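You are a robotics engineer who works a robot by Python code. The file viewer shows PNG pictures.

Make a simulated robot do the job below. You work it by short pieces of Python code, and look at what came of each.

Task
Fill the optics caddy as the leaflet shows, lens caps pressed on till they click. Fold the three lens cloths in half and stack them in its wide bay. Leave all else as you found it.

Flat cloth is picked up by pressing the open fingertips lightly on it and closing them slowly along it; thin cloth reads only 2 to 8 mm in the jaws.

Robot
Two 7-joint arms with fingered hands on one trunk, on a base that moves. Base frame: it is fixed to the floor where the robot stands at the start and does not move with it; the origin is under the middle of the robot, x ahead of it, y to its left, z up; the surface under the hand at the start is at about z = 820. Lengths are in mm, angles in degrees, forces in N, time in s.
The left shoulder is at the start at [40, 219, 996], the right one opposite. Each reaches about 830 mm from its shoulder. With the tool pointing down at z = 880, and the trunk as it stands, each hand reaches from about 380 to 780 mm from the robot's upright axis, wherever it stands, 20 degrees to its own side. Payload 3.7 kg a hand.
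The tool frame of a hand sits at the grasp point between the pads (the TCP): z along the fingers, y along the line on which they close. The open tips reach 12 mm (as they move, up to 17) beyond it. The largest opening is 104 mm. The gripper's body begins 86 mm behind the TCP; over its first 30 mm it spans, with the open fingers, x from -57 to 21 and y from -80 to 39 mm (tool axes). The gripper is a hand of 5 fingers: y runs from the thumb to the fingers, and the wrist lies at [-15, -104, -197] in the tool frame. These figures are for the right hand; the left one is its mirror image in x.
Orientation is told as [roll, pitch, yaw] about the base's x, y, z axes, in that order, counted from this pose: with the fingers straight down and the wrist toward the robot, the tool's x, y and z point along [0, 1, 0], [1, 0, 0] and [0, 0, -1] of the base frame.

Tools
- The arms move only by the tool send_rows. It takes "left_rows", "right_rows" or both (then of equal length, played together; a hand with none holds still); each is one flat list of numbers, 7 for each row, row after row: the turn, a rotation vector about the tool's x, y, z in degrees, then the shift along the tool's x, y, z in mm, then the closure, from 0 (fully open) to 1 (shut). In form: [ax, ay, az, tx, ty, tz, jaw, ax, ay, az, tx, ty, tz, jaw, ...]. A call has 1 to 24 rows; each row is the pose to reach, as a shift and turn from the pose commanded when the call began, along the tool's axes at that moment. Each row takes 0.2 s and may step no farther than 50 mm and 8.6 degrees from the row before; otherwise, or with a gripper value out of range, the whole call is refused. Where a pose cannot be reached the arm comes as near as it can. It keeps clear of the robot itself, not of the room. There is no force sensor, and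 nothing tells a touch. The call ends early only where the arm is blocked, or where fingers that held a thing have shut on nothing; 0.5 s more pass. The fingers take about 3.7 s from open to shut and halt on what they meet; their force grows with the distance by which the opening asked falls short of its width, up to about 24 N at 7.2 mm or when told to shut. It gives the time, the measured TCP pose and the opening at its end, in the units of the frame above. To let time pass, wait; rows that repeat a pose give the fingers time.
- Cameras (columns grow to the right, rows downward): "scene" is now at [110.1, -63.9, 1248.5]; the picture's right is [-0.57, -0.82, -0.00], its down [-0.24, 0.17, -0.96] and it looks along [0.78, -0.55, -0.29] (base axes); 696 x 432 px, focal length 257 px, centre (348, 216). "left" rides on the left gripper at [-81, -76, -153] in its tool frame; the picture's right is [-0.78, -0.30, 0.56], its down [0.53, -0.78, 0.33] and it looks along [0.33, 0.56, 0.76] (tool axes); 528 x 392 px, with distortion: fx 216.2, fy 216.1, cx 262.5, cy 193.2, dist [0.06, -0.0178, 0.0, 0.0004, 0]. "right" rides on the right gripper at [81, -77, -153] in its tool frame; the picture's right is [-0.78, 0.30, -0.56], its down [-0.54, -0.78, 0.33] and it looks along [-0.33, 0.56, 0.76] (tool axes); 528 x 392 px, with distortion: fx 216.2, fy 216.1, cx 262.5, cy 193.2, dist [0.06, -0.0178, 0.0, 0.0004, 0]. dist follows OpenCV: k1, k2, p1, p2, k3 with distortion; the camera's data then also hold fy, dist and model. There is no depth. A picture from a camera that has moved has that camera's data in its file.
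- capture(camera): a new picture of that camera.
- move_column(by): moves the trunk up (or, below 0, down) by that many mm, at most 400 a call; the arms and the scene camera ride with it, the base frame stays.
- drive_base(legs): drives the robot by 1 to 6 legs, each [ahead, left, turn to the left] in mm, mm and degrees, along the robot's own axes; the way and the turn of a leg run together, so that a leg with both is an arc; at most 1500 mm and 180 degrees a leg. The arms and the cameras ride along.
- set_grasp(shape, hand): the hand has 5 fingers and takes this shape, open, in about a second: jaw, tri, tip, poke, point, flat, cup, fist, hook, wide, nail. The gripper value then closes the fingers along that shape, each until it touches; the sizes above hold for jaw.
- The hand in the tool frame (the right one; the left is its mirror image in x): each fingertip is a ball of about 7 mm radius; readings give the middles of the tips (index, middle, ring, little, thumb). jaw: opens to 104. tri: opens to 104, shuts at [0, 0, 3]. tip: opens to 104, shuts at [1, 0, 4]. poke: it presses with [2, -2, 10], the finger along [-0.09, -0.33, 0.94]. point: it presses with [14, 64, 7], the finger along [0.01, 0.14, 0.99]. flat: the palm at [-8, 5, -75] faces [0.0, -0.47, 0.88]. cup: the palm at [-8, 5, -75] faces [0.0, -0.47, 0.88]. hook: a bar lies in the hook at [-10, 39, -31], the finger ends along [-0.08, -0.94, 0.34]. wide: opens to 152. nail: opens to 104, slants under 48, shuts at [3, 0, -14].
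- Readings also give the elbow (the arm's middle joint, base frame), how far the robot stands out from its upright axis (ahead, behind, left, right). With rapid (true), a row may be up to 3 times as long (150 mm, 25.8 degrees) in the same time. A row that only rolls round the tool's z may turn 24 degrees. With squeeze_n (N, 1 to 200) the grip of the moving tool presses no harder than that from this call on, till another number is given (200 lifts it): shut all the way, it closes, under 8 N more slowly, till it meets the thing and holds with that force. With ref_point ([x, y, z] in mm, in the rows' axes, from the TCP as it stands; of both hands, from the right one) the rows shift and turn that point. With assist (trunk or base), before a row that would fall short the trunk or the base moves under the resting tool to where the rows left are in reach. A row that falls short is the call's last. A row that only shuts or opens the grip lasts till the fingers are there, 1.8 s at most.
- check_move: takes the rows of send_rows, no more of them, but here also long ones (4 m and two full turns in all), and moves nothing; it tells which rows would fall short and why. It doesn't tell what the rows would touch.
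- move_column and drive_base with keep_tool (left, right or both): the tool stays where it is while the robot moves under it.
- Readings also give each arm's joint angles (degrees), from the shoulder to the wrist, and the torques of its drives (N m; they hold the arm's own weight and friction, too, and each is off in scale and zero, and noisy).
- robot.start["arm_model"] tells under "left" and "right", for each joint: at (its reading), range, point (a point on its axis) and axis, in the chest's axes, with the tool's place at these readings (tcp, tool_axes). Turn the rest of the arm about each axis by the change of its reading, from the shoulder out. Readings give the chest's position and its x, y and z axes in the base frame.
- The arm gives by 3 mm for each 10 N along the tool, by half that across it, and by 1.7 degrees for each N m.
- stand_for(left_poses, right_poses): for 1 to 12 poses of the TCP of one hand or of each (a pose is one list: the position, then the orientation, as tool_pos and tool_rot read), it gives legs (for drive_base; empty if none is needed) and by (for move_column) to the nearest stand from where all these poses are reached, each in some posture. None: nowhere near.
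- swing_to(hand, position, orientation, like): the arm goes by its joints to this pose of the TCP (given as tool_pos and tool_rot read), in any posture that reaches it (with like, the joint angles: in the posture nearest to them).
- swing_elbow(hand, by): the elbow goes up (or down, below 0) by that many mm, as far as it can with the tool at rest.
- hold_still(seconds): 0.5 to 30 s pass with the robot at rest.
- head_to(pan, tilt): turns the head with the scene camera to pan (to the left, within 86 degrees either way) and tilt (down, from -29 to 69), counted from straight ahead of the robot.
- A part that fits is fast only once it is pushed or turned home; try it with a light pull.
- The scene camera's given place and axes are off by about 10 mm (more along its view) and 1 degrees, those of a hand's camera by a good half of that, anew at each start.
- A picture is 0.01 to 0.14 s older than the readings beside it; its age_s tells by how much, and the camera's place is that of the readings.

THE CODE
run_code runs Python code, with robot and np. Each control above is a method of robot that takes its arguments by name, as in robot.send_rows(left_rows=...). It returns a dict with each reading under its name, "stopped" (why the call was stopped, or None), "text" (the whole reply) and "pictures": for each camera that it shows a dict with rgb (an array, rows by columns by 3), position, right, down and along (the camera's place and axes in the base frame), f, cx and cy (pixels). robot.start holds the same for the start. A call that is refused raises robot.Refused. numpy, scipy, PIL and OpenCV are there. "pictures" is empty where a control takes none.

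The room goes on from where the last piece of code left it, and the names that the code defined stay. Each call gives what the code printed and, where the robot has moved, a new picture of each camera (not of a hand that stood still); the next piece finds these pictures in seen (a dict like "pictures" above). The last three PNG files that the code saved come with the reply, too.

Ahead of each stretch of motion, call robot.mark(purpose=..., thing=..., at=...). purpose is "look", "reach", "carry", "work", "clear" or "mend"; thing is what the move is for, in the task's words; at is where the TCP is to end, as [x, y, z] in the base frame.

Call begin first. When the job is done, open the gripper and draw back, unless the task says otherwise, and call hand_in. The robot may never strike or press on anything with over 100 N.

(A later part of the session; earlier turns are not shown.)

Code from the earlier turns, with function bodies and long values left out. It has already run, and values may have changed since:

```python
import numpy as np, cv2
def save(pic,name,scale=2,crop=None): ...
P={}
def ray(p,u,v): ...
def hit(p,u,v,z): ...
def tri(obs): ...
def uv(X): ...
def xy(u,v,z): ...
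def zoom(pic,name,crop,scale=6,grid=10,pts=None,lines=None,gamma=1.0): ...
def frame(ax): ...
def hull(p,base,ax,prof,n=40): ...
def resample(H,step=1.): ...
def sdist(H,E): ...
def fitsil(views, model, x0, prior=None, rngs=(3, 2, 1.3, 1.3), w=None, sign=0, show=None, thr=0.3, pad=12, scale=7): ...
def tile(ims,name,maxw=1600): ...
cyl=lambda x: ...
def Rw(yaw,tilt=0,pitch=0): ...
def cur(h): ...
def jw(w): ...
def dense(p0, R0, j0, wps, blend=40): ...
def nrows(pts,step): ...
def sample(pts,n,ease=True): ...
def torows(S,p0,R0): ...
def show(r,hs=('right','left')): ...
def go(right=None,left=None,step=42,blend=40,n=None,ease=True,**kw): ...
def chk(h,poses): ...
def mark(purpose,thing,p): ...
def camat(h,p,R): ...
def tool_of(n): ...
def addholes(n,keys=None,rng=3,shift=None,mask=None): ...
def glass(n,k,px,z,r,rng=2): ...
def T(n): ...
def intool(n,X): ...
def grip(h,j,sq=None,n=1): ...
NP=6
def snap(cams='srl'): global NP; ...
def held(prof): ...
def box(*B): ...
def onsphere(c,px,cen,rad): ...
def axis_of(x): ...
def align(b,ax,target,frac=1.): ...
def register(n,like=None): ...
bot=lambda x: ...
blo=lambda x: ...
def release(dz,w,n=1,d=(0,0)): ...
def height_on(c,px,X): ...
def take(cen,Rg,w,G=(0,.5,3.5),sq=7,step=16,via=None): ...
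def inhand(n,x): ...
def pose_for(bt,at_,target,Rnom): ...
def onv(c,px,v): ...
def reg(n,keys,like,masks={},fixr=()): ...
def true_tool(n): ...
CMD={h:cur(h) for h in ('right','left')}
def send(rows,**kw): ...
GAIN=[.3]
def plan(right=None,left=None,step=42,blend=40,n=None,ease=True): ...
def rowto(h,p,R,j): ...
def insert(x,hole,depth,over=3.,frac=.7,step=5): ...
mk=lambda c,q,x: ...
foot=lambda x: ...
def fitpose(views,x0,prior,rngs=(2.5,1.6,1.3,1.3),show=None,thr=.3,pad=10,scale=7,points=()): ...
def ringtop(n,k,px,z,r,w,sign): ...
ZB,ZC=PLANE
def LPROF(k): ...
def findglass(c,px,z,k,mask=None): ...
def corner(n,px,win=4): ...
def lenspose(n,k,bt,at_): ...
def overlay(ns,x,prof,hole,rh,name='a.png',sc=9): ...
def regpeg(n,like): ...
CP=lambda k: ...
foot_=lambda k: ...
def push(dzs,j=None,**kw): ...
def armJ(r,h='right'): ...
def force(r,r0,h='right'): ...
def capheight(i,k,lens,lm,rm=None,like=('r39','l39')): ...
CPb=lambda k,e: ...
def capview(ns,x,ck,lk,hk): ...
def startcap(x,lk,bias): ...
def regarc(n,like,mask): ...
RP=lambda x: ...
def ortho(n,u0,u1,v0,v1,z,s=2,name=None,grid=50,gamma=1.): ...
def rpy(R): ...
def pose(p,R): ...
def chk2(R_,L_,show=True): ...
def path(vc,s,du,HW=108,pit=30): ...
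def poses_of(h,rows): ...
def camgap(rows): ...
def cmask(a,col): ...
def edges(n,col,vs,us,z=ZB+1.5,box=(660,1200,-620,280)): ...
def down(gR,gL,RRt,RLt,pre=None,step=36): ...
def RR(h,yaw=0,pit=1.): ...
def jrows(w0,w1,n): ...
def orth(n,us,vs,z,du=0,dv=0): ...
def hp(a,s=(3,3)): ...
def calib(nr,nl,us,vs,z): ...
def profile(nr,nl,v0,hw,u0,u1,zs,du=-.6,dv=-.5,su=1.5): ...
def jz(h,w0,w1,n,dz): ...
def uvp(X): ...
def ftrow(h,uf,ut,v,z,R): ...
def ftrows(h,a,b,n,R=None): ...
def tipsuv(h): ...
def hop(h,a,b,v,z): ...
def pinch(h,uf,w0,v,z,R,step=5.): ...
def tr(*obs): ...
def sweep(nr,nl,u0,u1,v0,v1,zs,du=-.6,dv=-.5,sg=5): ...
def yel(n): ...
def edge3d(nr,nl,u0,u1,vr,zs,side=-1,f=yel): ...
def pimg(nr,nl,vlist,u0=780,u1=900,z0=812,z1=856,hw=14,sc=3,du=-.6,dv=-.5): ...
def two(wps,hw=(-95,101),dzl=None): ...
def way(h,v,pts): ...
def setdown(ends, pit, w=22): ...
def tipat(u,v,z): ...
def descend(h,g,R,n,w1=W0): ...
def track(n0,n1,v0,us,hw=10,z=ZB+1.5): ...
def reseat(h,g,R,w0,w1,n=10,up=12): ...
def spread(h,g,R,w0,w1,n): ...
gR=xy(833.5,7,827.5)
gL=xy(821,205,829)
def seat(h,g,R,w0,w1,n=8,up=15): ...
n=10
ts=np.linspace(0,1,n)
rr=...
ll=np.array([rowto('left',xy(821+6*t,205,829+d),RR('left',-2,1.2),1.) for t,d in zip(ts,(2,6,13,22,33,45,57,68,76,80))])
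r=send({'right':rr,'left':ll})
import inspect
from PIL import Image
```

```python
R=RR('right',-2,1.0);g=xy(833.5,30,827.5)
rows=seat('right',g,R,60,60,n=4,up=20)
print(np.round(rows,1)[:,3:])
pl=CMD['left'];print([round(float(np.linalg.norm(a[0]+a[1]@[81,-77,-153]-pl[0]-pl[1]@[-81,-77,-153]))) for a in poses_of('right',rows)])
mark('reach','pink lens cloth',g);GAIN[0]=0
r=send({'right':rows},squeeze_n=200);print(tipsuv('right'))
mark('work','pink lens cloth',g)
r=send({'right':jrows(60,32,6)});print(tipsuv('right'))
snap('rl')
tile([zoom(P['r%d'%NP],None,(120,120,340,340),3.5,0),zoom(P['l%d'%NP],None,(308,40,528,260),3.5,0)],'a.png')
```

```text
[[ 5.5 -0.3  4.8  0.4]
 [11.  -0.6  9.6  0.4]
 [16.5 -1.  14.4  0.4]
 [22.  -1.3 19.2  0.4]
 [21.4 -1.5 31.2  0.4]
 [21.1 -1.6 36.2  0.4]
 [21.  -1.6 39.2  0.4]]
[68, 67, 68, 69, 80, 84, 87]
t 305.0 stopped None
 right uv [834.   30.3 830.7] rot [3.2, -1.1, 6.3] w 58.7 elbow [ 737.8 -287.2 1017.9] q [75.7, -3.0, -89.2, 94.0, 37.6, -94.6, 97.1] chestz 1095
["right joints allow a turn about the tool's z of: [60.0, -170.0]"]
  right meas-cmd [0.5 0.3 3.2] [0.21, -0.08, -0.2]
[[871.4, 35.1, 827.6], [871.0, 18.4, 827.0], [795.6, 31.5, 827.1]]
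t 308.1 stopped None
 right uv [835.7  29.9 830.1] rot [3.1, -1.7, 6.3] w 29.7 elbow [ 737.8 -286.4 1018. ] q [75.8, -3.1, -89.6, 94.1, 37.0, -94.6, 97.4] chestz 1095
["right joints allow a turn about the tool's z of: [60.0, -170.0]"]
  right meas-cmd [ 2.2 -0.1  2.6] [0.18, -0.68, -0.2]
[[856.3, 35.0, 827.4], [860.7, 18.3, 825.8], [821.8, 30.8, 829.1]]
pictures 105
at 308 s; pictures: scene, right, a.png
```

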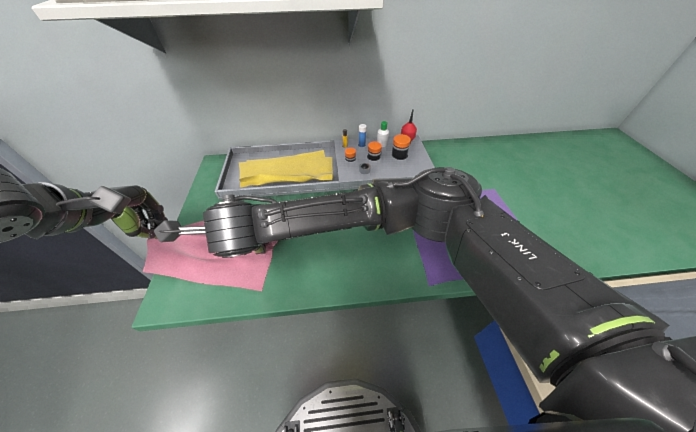

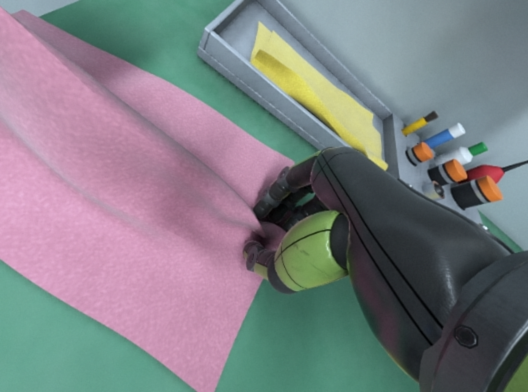

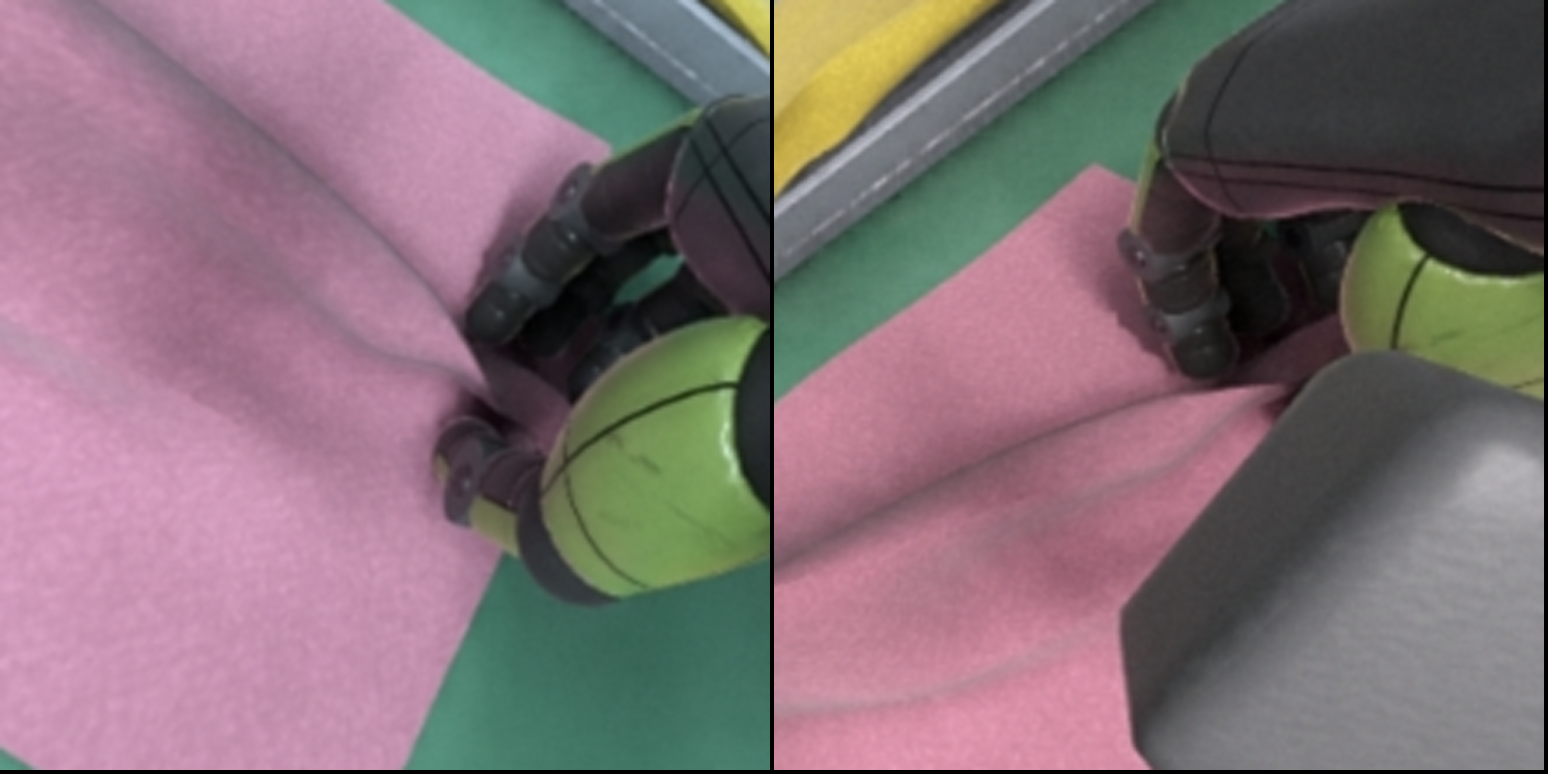

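```python
edges('r104','pink',[20,30,45,60,80],[740,780,900,920])
edges('r105','pink',[20,30,45,60,80],[740,780,900,920])
edges('l105','pink',[20,30,45,60,80],[740,780,900,920])
tile([ortho(n,690,980,-40,140,821,2.5,None) for n in('r104','r105','l105')],'a.png')
Image.fromarray(pimg('r105','l105',[42,50,62],u0=780,u1=900,hw=10)).save('b.png')
```

```text
r104 pink v:near,far [(20, np.float64(743.5), np.float64(947.0)), (30, np.float64(720.0), np.float64(945.5)), (45, np.float64(725.5), np.float64(942.5)), (60, np.float64(732.0), np.float64(941.5)), (80, np.float64(740.5), np.float64(941.0))]
r104 pink u:right,left [(740, np.float64(21.0), np.float64(79.5)), (780, np.float64(8.5), np.float64(157.5)), (900, np.float64(2.0), np.float64(209.0)), (920, np.float64(5.0), np.float64(206.0))]
r105 pink v:near,far [(20, np.float64(775.5), np.float64(940.5)), (30, np.float64(734.5), np.float64(939.5)), (45, np.float64(737.5), np.float64(937.0)), (60, np.float64(742.0), np.float64(936.5)), (80, np.float64(748.0), np.float64(936.5))]
r105 pink u:right,left [(740, np.float64(26.0), np.float64(53.5)), (780, np.float64(19.5), np.float64(167.5)), (900, np.float64(26.0), np.float64(205.5)), (920, np.float64(23.5), np.float64(202.5))]
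l105 pink v:near,far [(20, np.float64(839.5), np.float64(942.0)), (30, np.float64(835.0), np.float64(941.0)), (45, np.float64(827.5), np.float64(938.5)), (60, np.float64(821.0), np.float64(938.0)), (80, np.float64(812.0), np.float64(938.0))]
l105 pink u:right,left [(740, None, None), (780, np.float64(108.5), np.float64(198.0)), (900, np.float64(22.5), np.float64(256.5)), (920, np.float64(12.5), np.float64(233.5))]
at 308 s; pictures: a.png, b.png
```

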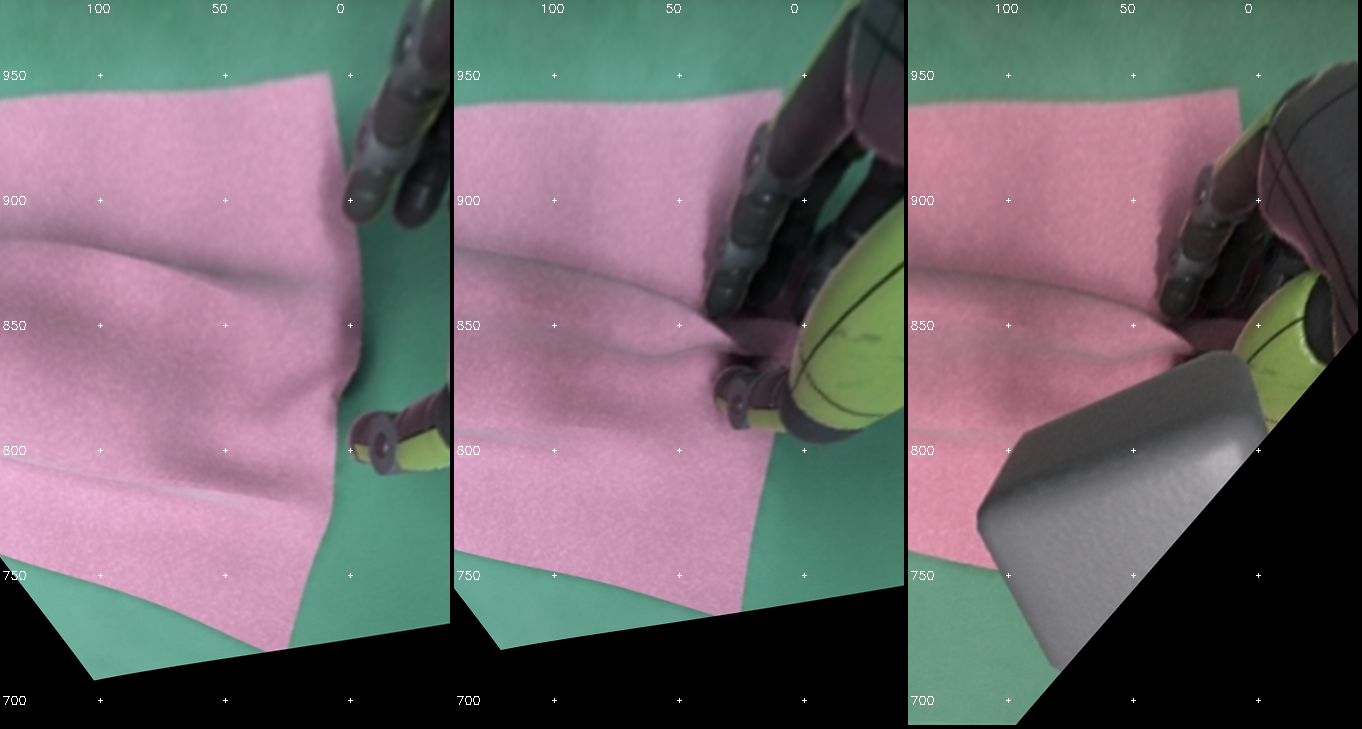

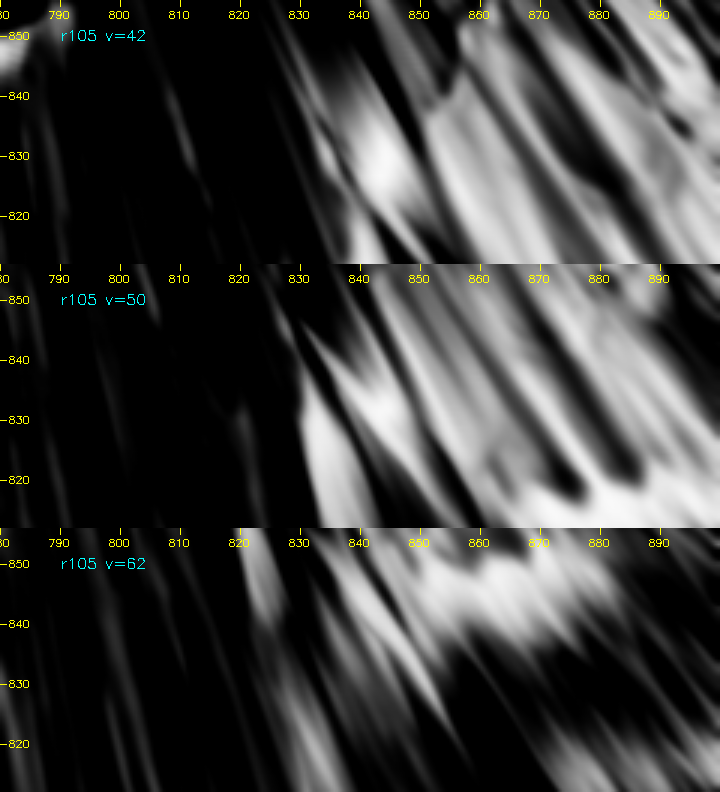

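```python
mark('work','pink lens cloth',CMD['right'][0])
r=send({'right':jrows(32,12,5)});print(tipsuv('right'))
snap('r');a1=zoom(P['r%d'%NP],None,(170,150,330,310),4.5,0)
edges('r%d'%NP,'pink',[30,45,60,80],[780,920])
tile([a1,ortho('r%d'%NP,690,980,-40,140,821,2.5,None)],'a.png')
```

```text
t 310.1 stopped None
 right uv [835.   30.5 829.3] rot [3.1, -1.5, 6.4] w 14.5 elbow [ 737.8 -286.4 1018. ] q [75.7, -3.1, -89.5, 94.0, 37.2, -94.6, 97.3] chestz 1095
["right joints allow a turn about the tool's z of: [60.0, -170.0]"]
  right meas-cmd [1.5 0.5 1.8] [0.16, -0.49, -0.1]
[[847.7, 36.0, 827.3], [850.9, 19.5, 826.7], [833.8, 32.8, 829.8]]
pictures 106
r106 pink v:near,far [(30, np.float64(737.5), np.float64(927.5)), (45, np.float64(741.5), np.float64(926.0)), (60, np.float64(745.5), np.float64(926.0)), (80, np.float64(750.5), np.float64(927.5))]
r106 pink u:right,left [(780, np.float64(20.5), np.float64(167.5)), (920, np.float64(20.5), np.float64(185.5))]
at 310 s; pictures: scene, right, a.png
```

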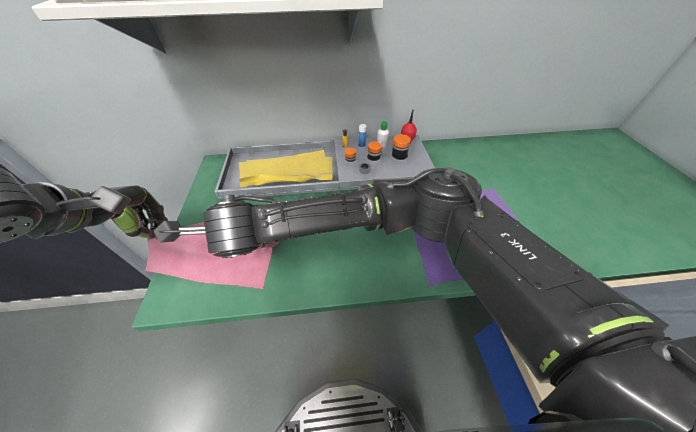

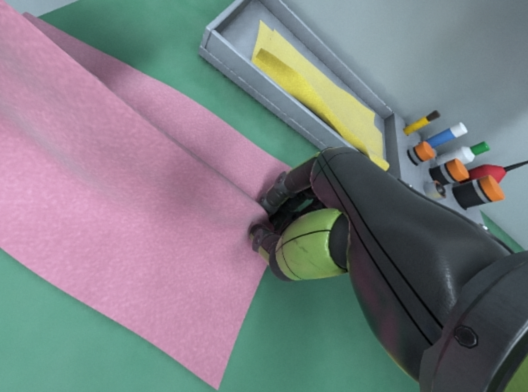

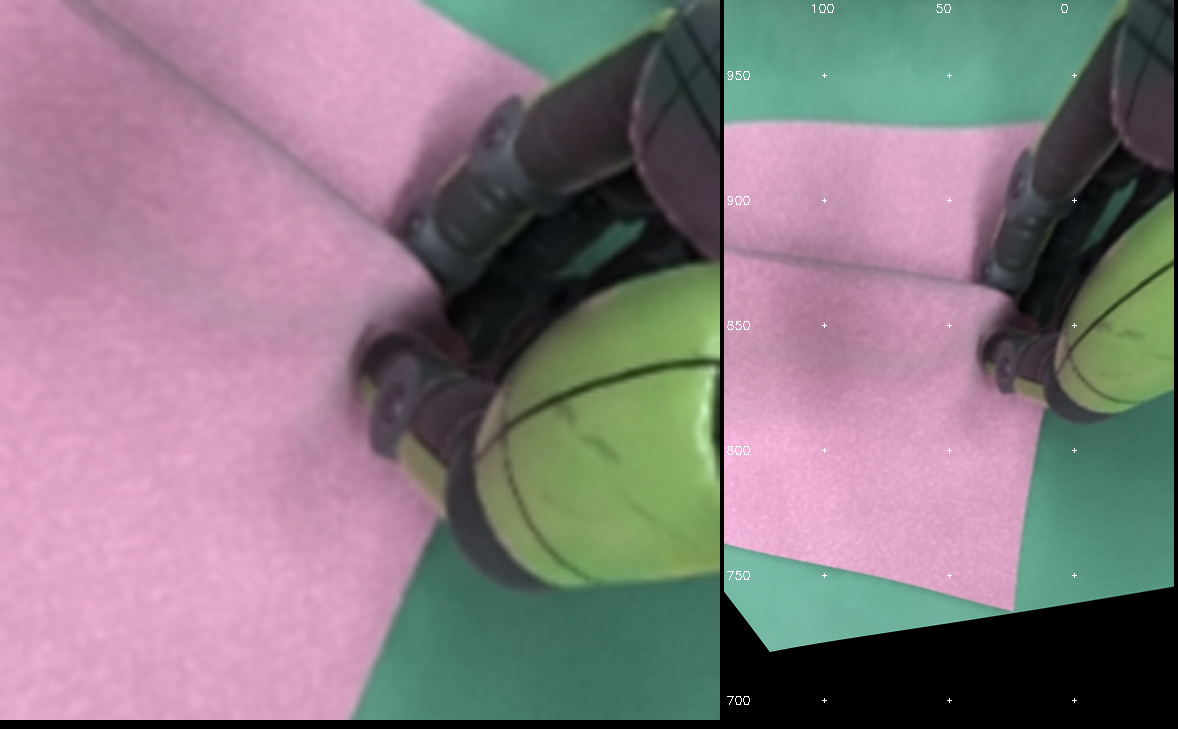

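```python
r=send({'right':np.array([[0,0,0,0,0,0,jw(4)],[0,0,0,0,0,0,1.],[0,0,0,0,0,0,1.]])},squeeze_n=14);print(tipsuv('right'))
WR=[(xy(835,28,850),RR('right',-2,1.0),1.),(xy(833,16,885),RR('right',-2,1.0),1.)]
rows=plan(right=WR,step=12,blend=20)
pl=CMD['left'];print([round(float(np.linalg.norm(a[0]+a[1]@[81,-77,-153]-pl[0]-pl[1]@[-81,-77,-153]))) for a in poses_of('right',rows['right'])])
mark('carry','pink lens cloth',WR[-1][0])
r=send(rows);print(tipsuv('right'))
snap('srl')
tile([zoom(P['r%d'%NP],None,(0,0,380,392),2,0),zoom(P['l%d'%NP],None,(148,0,528,392),2,0)],'a.png')
```

```text
t 311.2 stopped None
 right uv [834.9  30.5 829.5] rot [3.2, -1.5, 6.3] w 12.2 elbow [ 737.8 -286.4 1018. ] q [75.7, -3.1, -89.5, 94.1, 37.2, -94.6, 97.4] chestz 1095
["right joints allow a turn about the tool's z of: [60.0, -170.0]"]
  right meas-cmd [1.4 0.5 2. ] [0.25, -0.47, -0.2]
[[847.6, 35.2, 826.6], [849.8, 19.5, 825.8], [833.3, 32.3, 830.0]]
[82, 73, 65, 59, 54, 51, 51]
t 313.1 stopped None
 right uv [833.3  16.1 884.7] rot [3.1, -1.2, 6.4] w 9.6 elbow [ 745.8 -299.5 1059.9] q [83.2, -0.7, -86.8, 98.6, 45.4, -97.4, 97.7] chestz 1096
["right joints allow a turn about the tool's z of: [70.0, -180.0]"]
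  right meas-cmd [ 0.3  0.1 -0.3] [0.12, -0.19, -0.1]
[[845.3, 22.2, 881.0], [846.5, 5.5, 881.1], [831.8, 17.8, 885.2]]
pictures 107
at 313 s; pictures: scene, right, a.png
```

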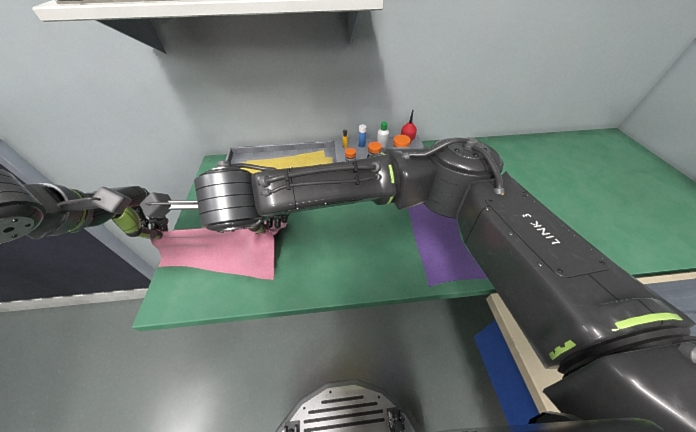

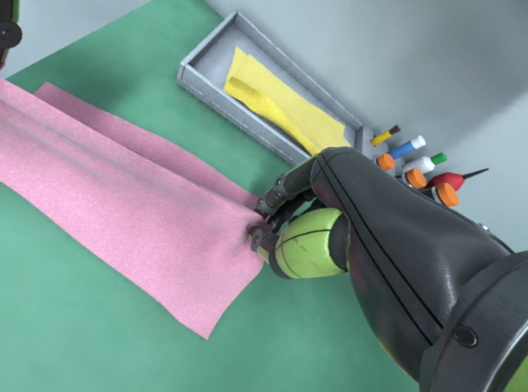

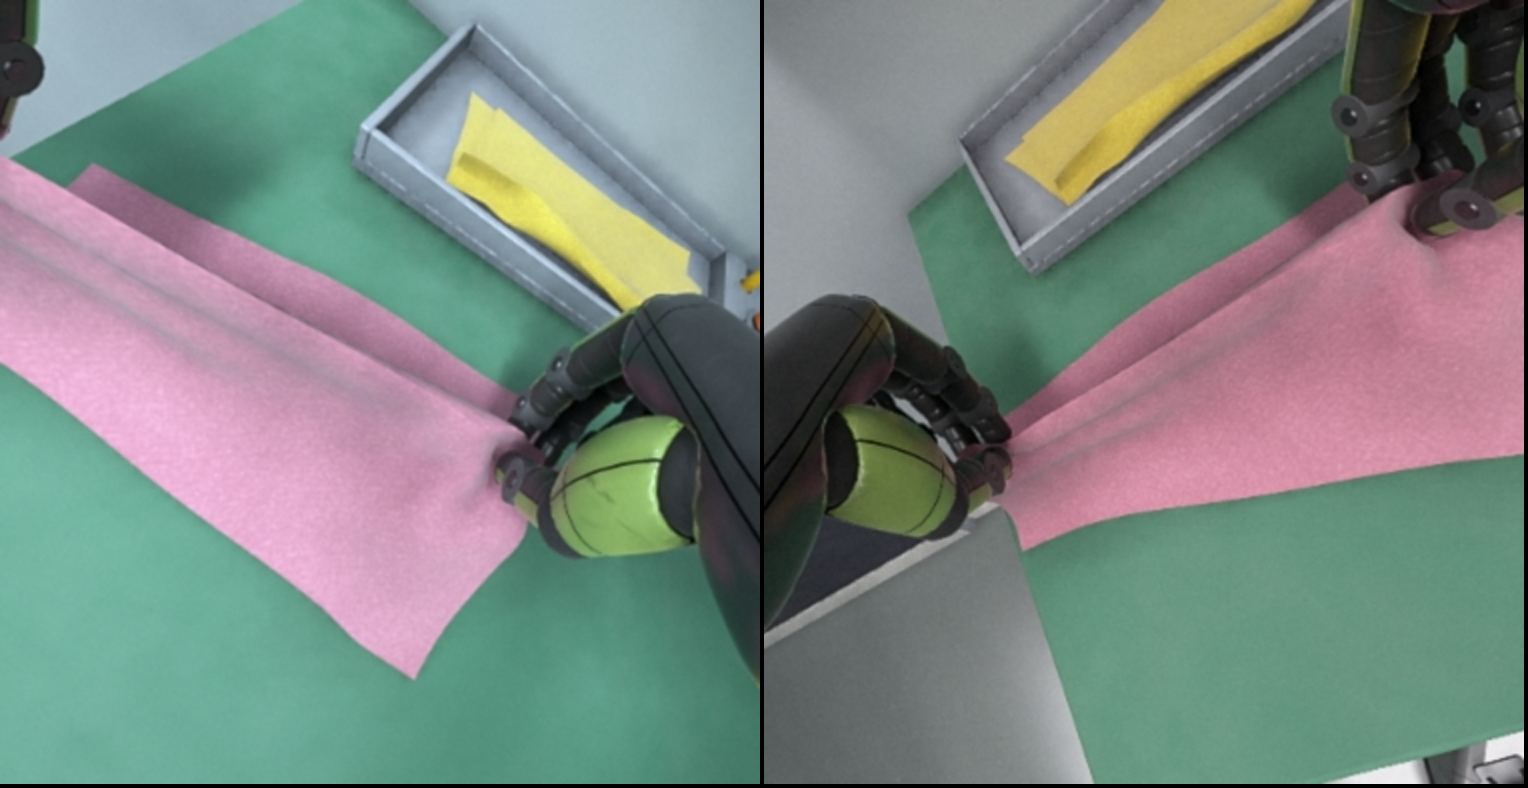

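```python
GAIN[0]=.3
WR,WL=two([(838,106,945,1.1),(880,70,985,14),(990,0,998,28),(1100,-4,990,35),(1153,-4,975,35)],dzl=[10,8,8,8,8])
WR[0]=(WR[0][0],RR('right',-2,1.1),1.);WL[0]=(WL[0][0],RR('left',-2,1.2),1.)
rows=plan(WR,WL,step=28,blend=60)
print(len(rows['right']),camgap(rows))
A=poses_of('right',rows['right']);B=poses_of('left',rows['left'])
for a,b in zip(A,B): print(uv(a[0]),uv(b[0]),round(float(np.linalg.norm(a[0]-b[0]))))
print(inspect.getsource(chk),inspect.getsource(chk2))
```

```text
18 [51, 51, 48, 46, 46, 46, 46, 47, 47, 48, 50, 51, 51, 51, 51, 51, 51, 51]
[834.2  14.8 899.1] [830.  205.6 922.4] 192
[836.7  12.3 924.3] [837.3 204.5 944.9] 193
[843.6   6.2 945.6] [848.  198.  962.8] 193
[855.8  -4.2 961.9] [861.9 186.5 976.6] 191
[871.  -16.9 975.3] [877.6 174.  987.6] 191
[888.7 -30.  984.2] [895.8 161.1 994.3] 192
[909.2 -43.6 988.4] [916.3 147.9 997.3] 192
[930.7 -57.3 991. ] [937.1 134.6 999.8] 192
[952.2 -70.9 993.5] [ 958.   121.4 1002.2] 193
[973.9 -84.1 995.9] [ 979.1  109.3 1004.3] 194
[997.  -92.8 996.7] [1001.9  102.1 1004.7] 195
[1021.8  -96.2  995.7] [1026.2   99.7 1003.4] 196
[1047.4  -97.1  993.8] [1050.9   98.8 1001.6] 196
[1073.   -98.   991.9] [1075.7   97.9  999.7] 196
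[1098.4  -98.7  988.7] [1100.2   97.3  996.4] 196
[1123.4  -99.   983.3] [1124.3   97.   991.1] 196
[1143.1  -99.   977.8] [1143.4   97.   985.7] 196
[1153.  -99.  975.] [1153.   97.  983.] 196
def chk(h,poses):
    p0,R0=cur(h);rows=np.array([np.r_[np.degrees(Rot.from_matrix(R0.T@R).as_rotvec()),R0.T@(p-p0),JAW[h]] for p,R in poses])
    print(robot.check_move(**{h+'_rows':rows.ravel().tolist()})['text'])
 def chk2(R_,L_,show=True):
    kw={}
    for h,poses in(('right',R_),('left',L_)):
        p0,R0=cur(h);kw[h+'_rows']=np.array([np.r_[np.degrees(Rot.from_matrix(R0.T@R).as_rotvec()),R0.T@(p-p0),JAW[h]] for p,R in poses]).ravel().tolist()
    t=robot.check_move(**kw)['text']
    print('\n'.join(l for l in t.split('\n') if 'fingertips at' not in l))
at 313 s; pictures: none, as the robot has not moved
```

```python
mark('carry','pink lens cloth',WR[-1][0])
r=send(rows)
print(tipsuv('right'),tipsuv('left'))
snap('srl')
tile([zoom(P['r%d'%NP],None,(0,0,380,392),2,20),zoom(P['l%d'%NP],None,(148,0,528,392),2,20)],'a.png')
zoom(P['s%d'%NP],'b.png',(190,60,440,230),5,10)
```

```text
t 317.0 stopped None
 right uv [1153.2  -98.9  975.1] rot [2.5, -35.1, 8.9] w 9.6 elbow [ 748.2 -337.4 1086. ] q [88.1, 6.0, -90.1, 56.5, 20.9, -49.6, 78.3]
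 left uv [1152.9   95.   982. ] rot [-3.1, -34.8, 8.6] w 10.9 elbow [ 705.3  273.8 1048. ] q [78.5, 33.4, -71.2, 71.6, 25.7, -42.3, 56.7] chestz 1096
["left joints allow a turn about the tool's z of: [20.0, -90.0]", "right joints allow a turn about the tool's z of: [50.0, -30.0]"]
  right meas-cmd [0.2 0.1 0.1] [-0.39, -0.16, 0.11]
  left meas-cmd [-0.1 -2.  -1. ] [-0.11, 0.19, 0.04]
[[1166.5, -93.2, 979.3], [1166.5, -109.0, 979.8], [1151.2, -96.0, 973.8]] [[1163.9, 88.4, 987.4], [1164.1, 105.5, 987.1], [1149.9, 92.9, 979.9]]
pictures 108
at 317 s; pictures: scene, right, left, a.png, b.png
```

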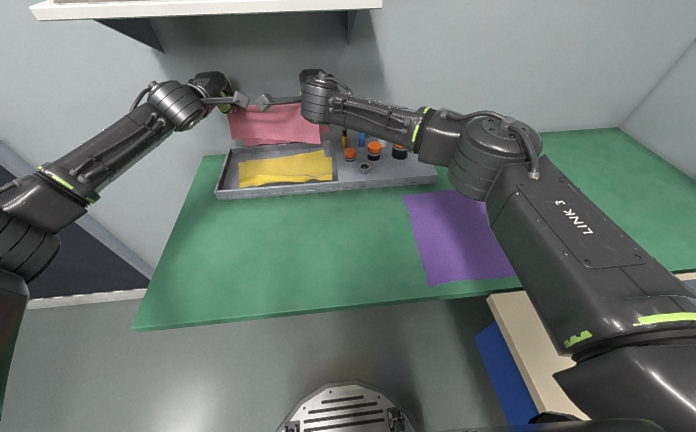

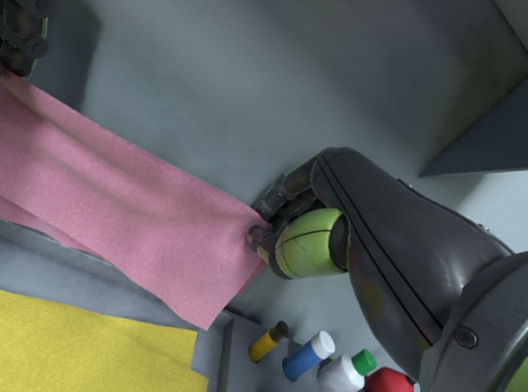

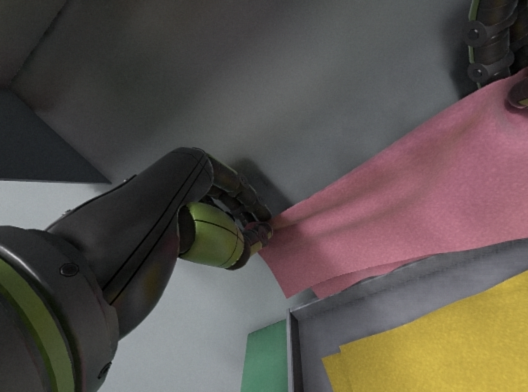

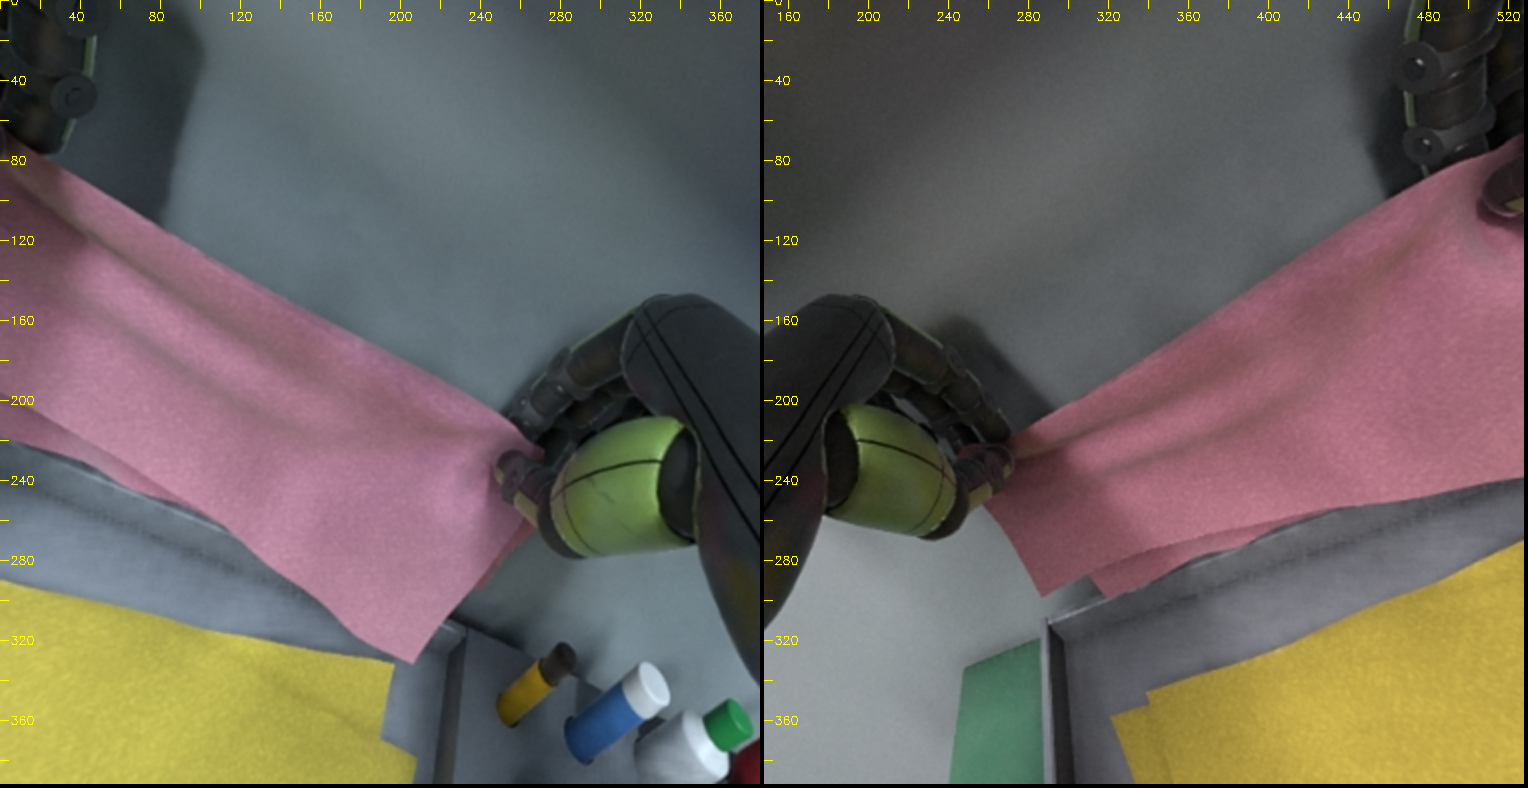

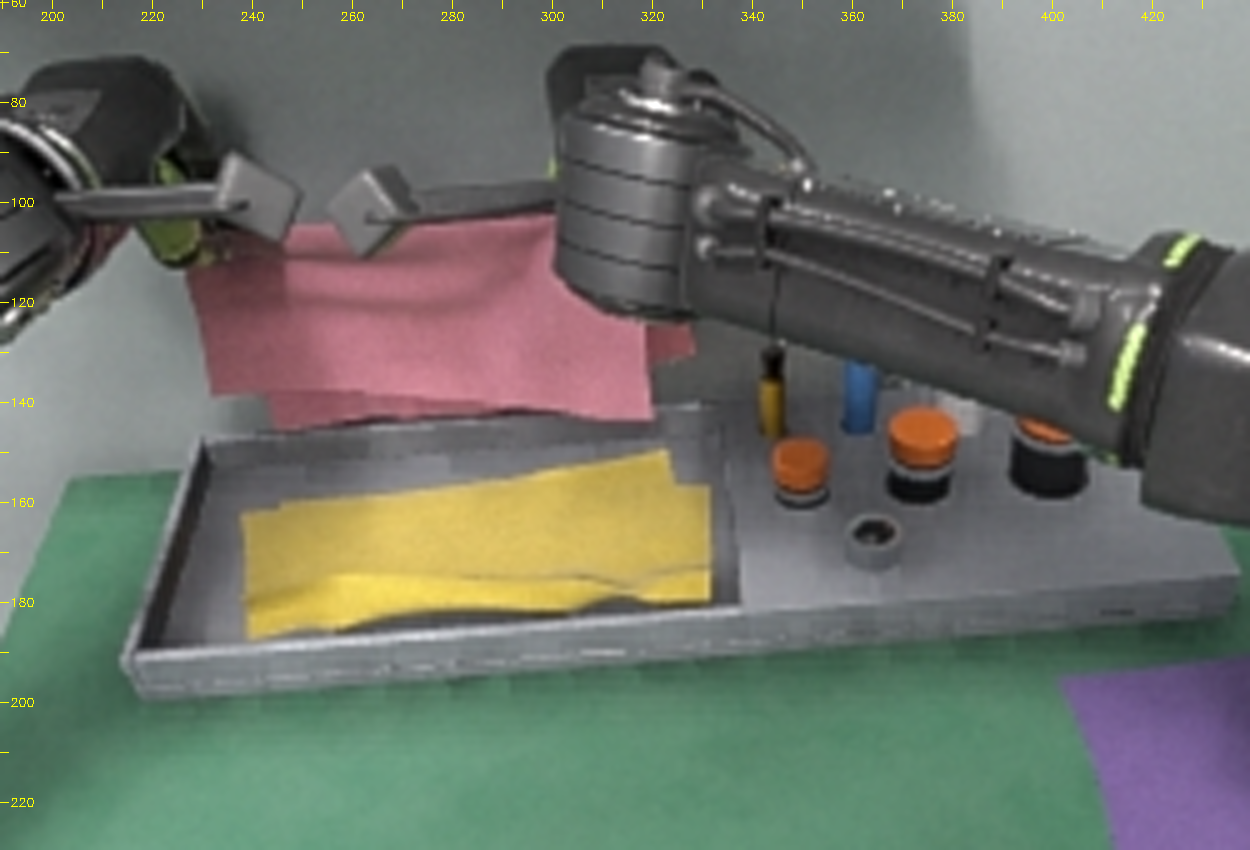

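```python
def t3(*a):
    X,e=tri([(T(n),x,y) for n,x,y in a]);return uv(X),np.round(e,1)
print('NL',t3(('s108',231.5,138.2),('l108',287,297.5)))
print('FL',t3(('s108',244.3,145.5),('l108',319,299)))
print('NR',t3(('s108',320.3,143),('r108',206.5,330.5)))
tile([zoom(P['r108'],None,(190,240,290,340),7,10,gamma=.7),zoom(P['l108'],None,(250,230,350,330),7,10,gamma=.7)],'a.png')
for u in (1150,1160,1170,1180):
    c=T('s108');d=ray(c,328.3,130) if 'ray' in globals() else None
print('ray' in globals())
```

```text
NL (array([1160.5,  128.4,  891.9]), array([1., 1.]))
FL (array([1171.4,  105.6,  859.3]), array([0.5, 0.5]))
NR (array([1133.3, -113.5,  874.2]), array([0.6, 0.6]))
True
at 317 s; pictures: a.png
```

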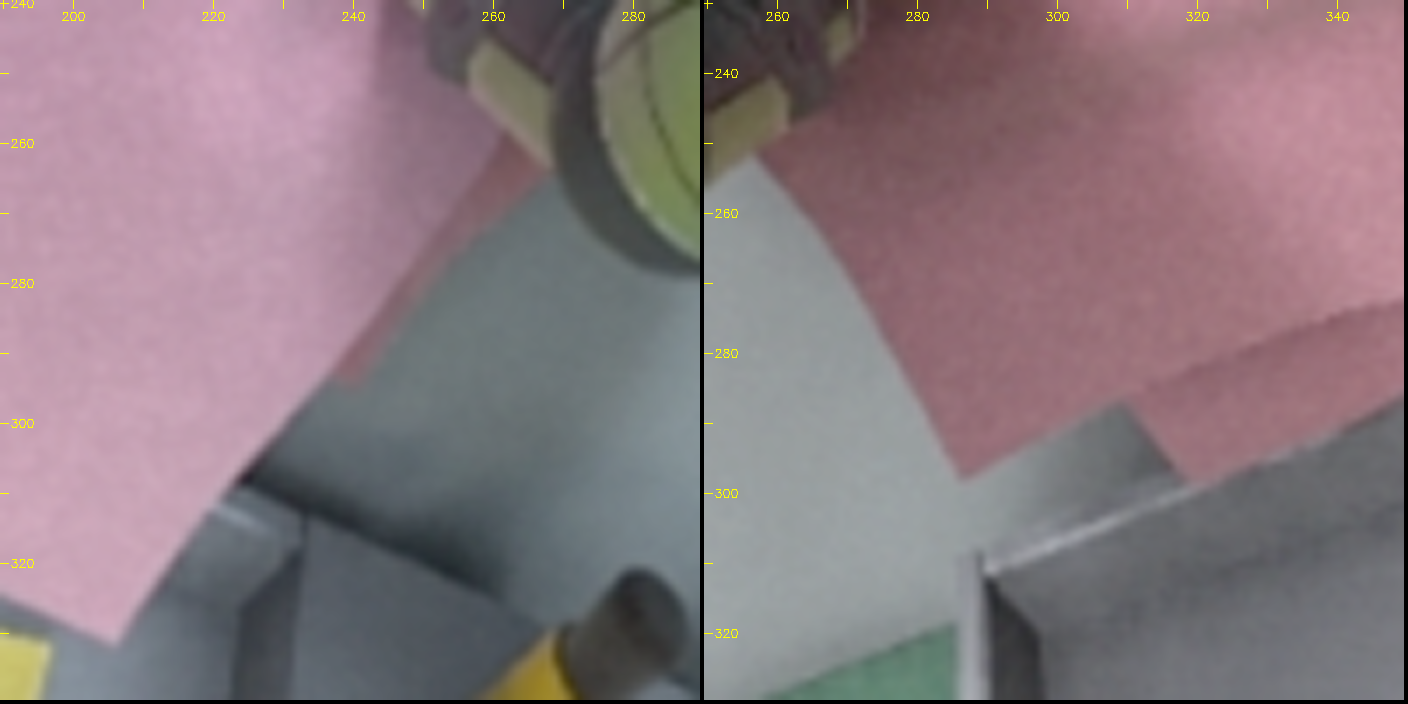

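```python
print('FR',t3(('s108',328.3,130),('r108',240.5,294.5)))
# yellow corners
print('Y', [uv(hit(T('s108'),x,y,833)) for x,y in[(238.5,162.5),(246,160.5),(322.5,150),(331.5,157.5),(331,180),(239.5,187)]])
print('Y r', [uv(hit(T('r108'),x,y,833)) for x,y in[(196,331.5),(208,379)]])
print('Y l', [uv(hit(T('l108'),x,y,833)) for x,y in[(321.5,358),(339,345)]])
print('rim',t3(('s108',230,148),('l108',289.5,311)),t3(('s108',333,140.5),('r108',232,313)))
```

```text
FR (array([1173.6, -139.6,  888. ]), array([1.2, 1.2]))
Y [array([1128.6,  124.5,  833. ]), array([1135.4,  104.4,  833. ]), array([1158.8, -118. ,  833. ]), array([1118.8, -142.2,  833. ]), array([1021.3, -133.6,  833. ]), array([1023.5,  105.7,  833. ])]
Y r [array([1156.5, -119.8,  833. ]), array([1120.5, -142.2,  833. ])]
Y l [array([1130.3,  126. ,  833. ]), array([1136.6,  104.6,  833. ])]
rim (array([1181.7,  152.1,  847.6]), array([0.4, 0.4])) (array([1179.8, -152.3,  849.5]), array([0.1, 0.1]))
at 317 s; pictures: none, as the robot has not moved
```

```python
WR=way('right',-99,[(1156,950,35),(1155,936,35),(1136,923,34)])
WL=way('left',96,[(1148,968,35),(1144,955,35),(1127,932,34)])
rows=plan(WR,WL,n=8,blend=12)
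print(camgap(rows))
for a,b in zip(poses_of('right',rows['right']),poses_of('left',rows['left'])): print(uv(a[0]),uv(b[0]),round(float(np.linalg.norm(a[0]-b[0]))))
mark('carry','pink lens cloth',WR[-1][0])
r=send(rows)
snap('srl')
tile([zoom(P['r%d'%NP],None,(0,60,380,392),2,20,gamma=.8),zoom(P['l%d'%NP],None,(148,60,528,392),2,20,gamma=.8)],'a.png')
zoom(P['s%d'%NP],'b.png',(200,90,380,210),7,10)
```

```text
[50, 51, 51, 52, 53, 52, 51, 51]
[1153.7  -99.   970. ] [1151.5   96.3  978.2] 195
[1154.7  -99.   960.8] [1148.7   96.1  970.1] 195
[1155.6  -99.   951.6] [1146.1   96.   961.8] 196
[1155.5  -99.   942.4] [1142.8   96.   954. ] 196
[1152.3  -99.   934.6] [1138.1   96.   947. ] 196
[1145.1  -99.   929.2] [1133.    96.   940.2] 196
[1139.   -99.   925.1] [1129.    96.   934.7] 195
[1136.  -99.  923.] [1127.   96.  932.] 195
t 319.3 stopped None
 right uv [1135.7  -98.4  922.6] rot [3.1, -34.0, 8.6] w 9.6 elbow [ 745.9 -347.1 1059.1] q [83.2, 7.8, -91.6, 61.0, 15.2, -51.0, 84.3]
 left uv [1127.3   95.9  931.8] rot [-2.7, -33.9, 8.5] w 10.9 elbow [ 689.3  288.1 1018. ] q [71.3, 36.4, -70.0, 78.6, 18.2, -43.5, 62.2] chestz 1096
["left joints allow a turn about the tool's z of: [30.0, -110.0]", "right joints allow a turn about the tool's z of: [50.0, -40.0]"]
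  right meas-cmd [-0.3  0.6 -0.4] [0.08, 0.01, 0.16]
  left meas-cmd [ 0.3 -0.1 -0.2] [0.23, 0.14, 0.17]
pictures 109
at 319 s; pictures: scene, right, left, a.png, b.png
```

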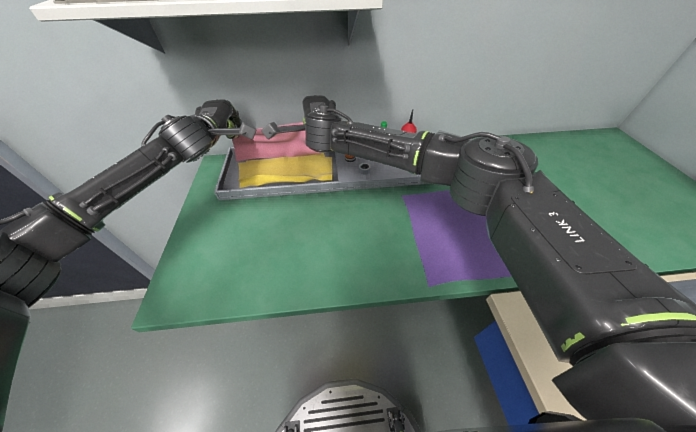

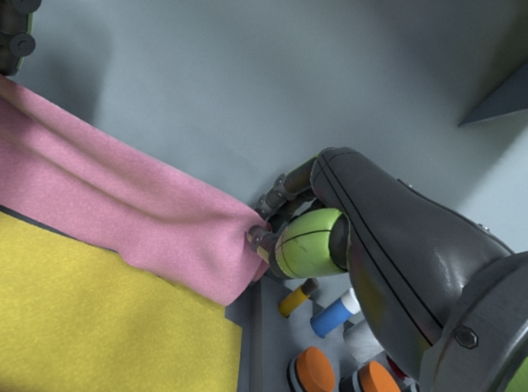

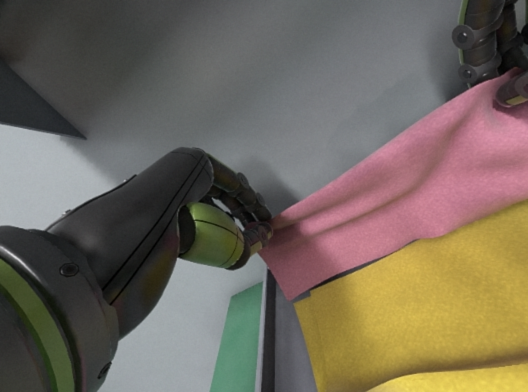

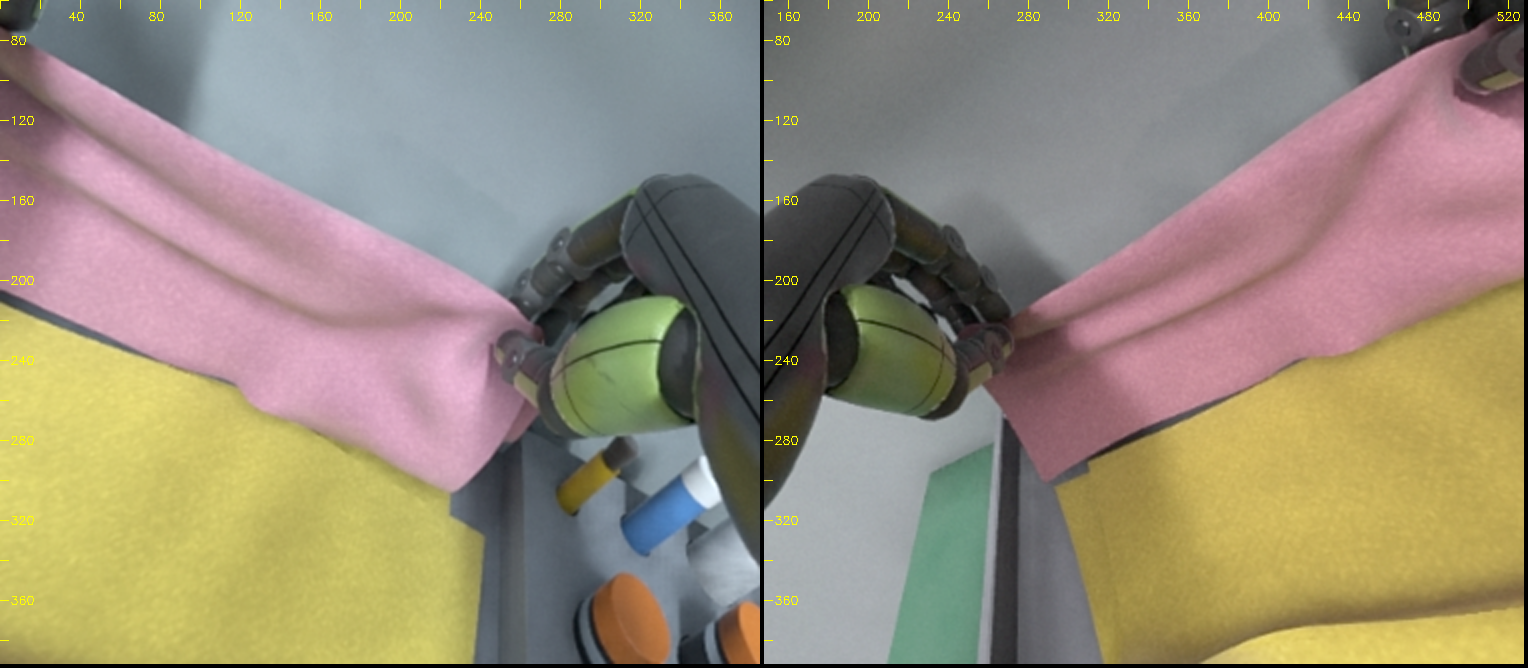

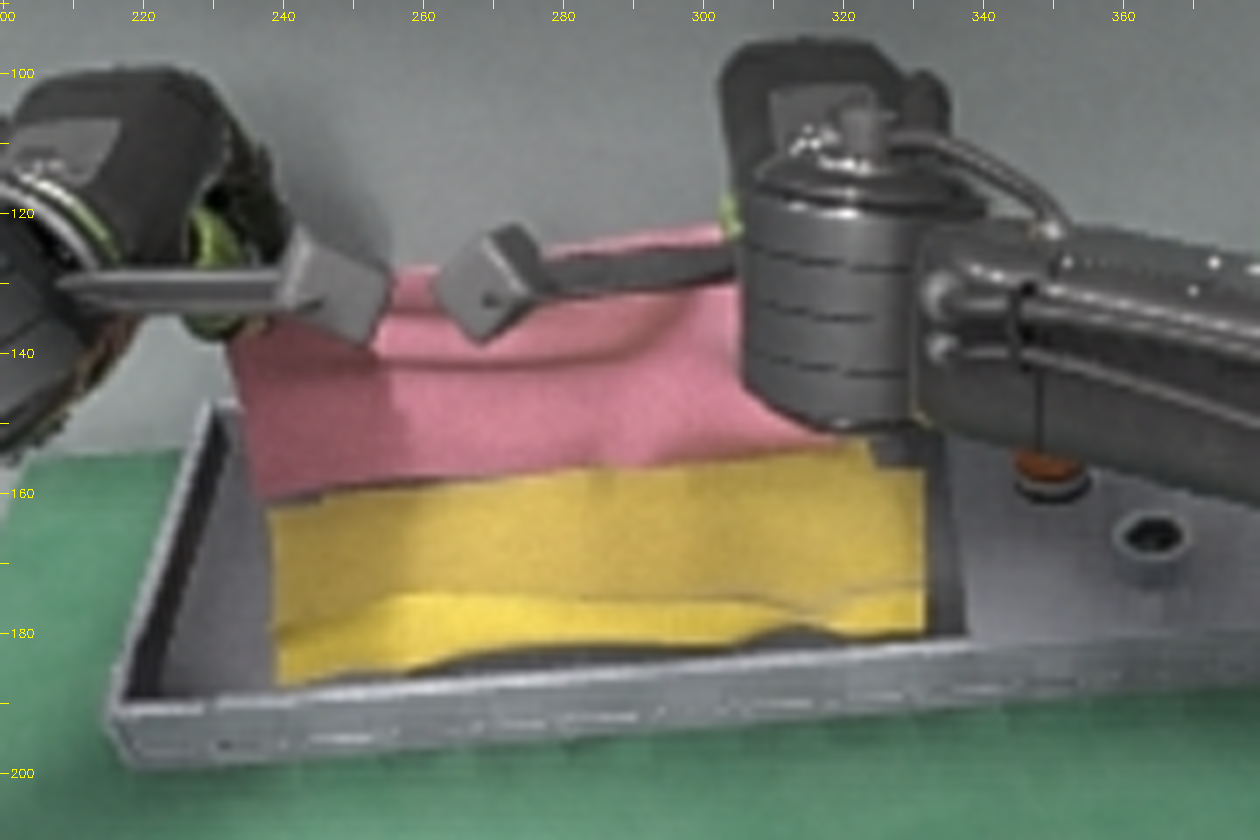

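```python
WR=way('right',-99,[(1112,911,32),(1085,893,28)])
WL=way('left',96,[(1112,917,32),(1086,896,28)])
rows=plan(WR,WL,n=7,blend=12)
print(camgap(rows))
r=send(rows)
snap('srl')
tile([zoom(P['r%d'%NP],None,(0,60,380,392),2,20,gamma=.8),zoom(P['l%d'%NP],None,(148,60,528,392),2,20,gamma=.8)],'a.png')
zoom(P['s%d'%NP],'b.png',(200,90,380,210),7,10)
```

```text
[50, 50, 50, 49, 49, 49, 49]
t 321.0 stopped None
 right uv [1085.1  -98.7  893. ] rot [2.7, -28.0, 8.6] w 9.6 elbow [ 741.3 -370.7 1048. ] q [81.1, 12.2, -90.9, 73.6, 18.1, -59.8, 83.9]
 left uv [1086.    95.9  896.1] rot [-3.0, -28.1, 8.6] w 10.9 elbow [ 672.8  306.9 1012. ] q [68.9, 40.7, -71.7, 86.8, 21.4, -48.4, 63.7] chestz 1096
["left joints allow a turn about the tool's z of: [30.0, -120.0]", "right joints allow a turn about the tool's z of: [70.0, -50.0]"]
  right meas-cmd [ 0.1  0.3 -0. ] [-0.26, -0.04, -0.04]
  left meas-cmd [ 0.  -0.1  0.1] [0.01, -0.1, 0.1]
pictures 110
at 321 s; pictures: scene, right, left, a.png, b.png
```

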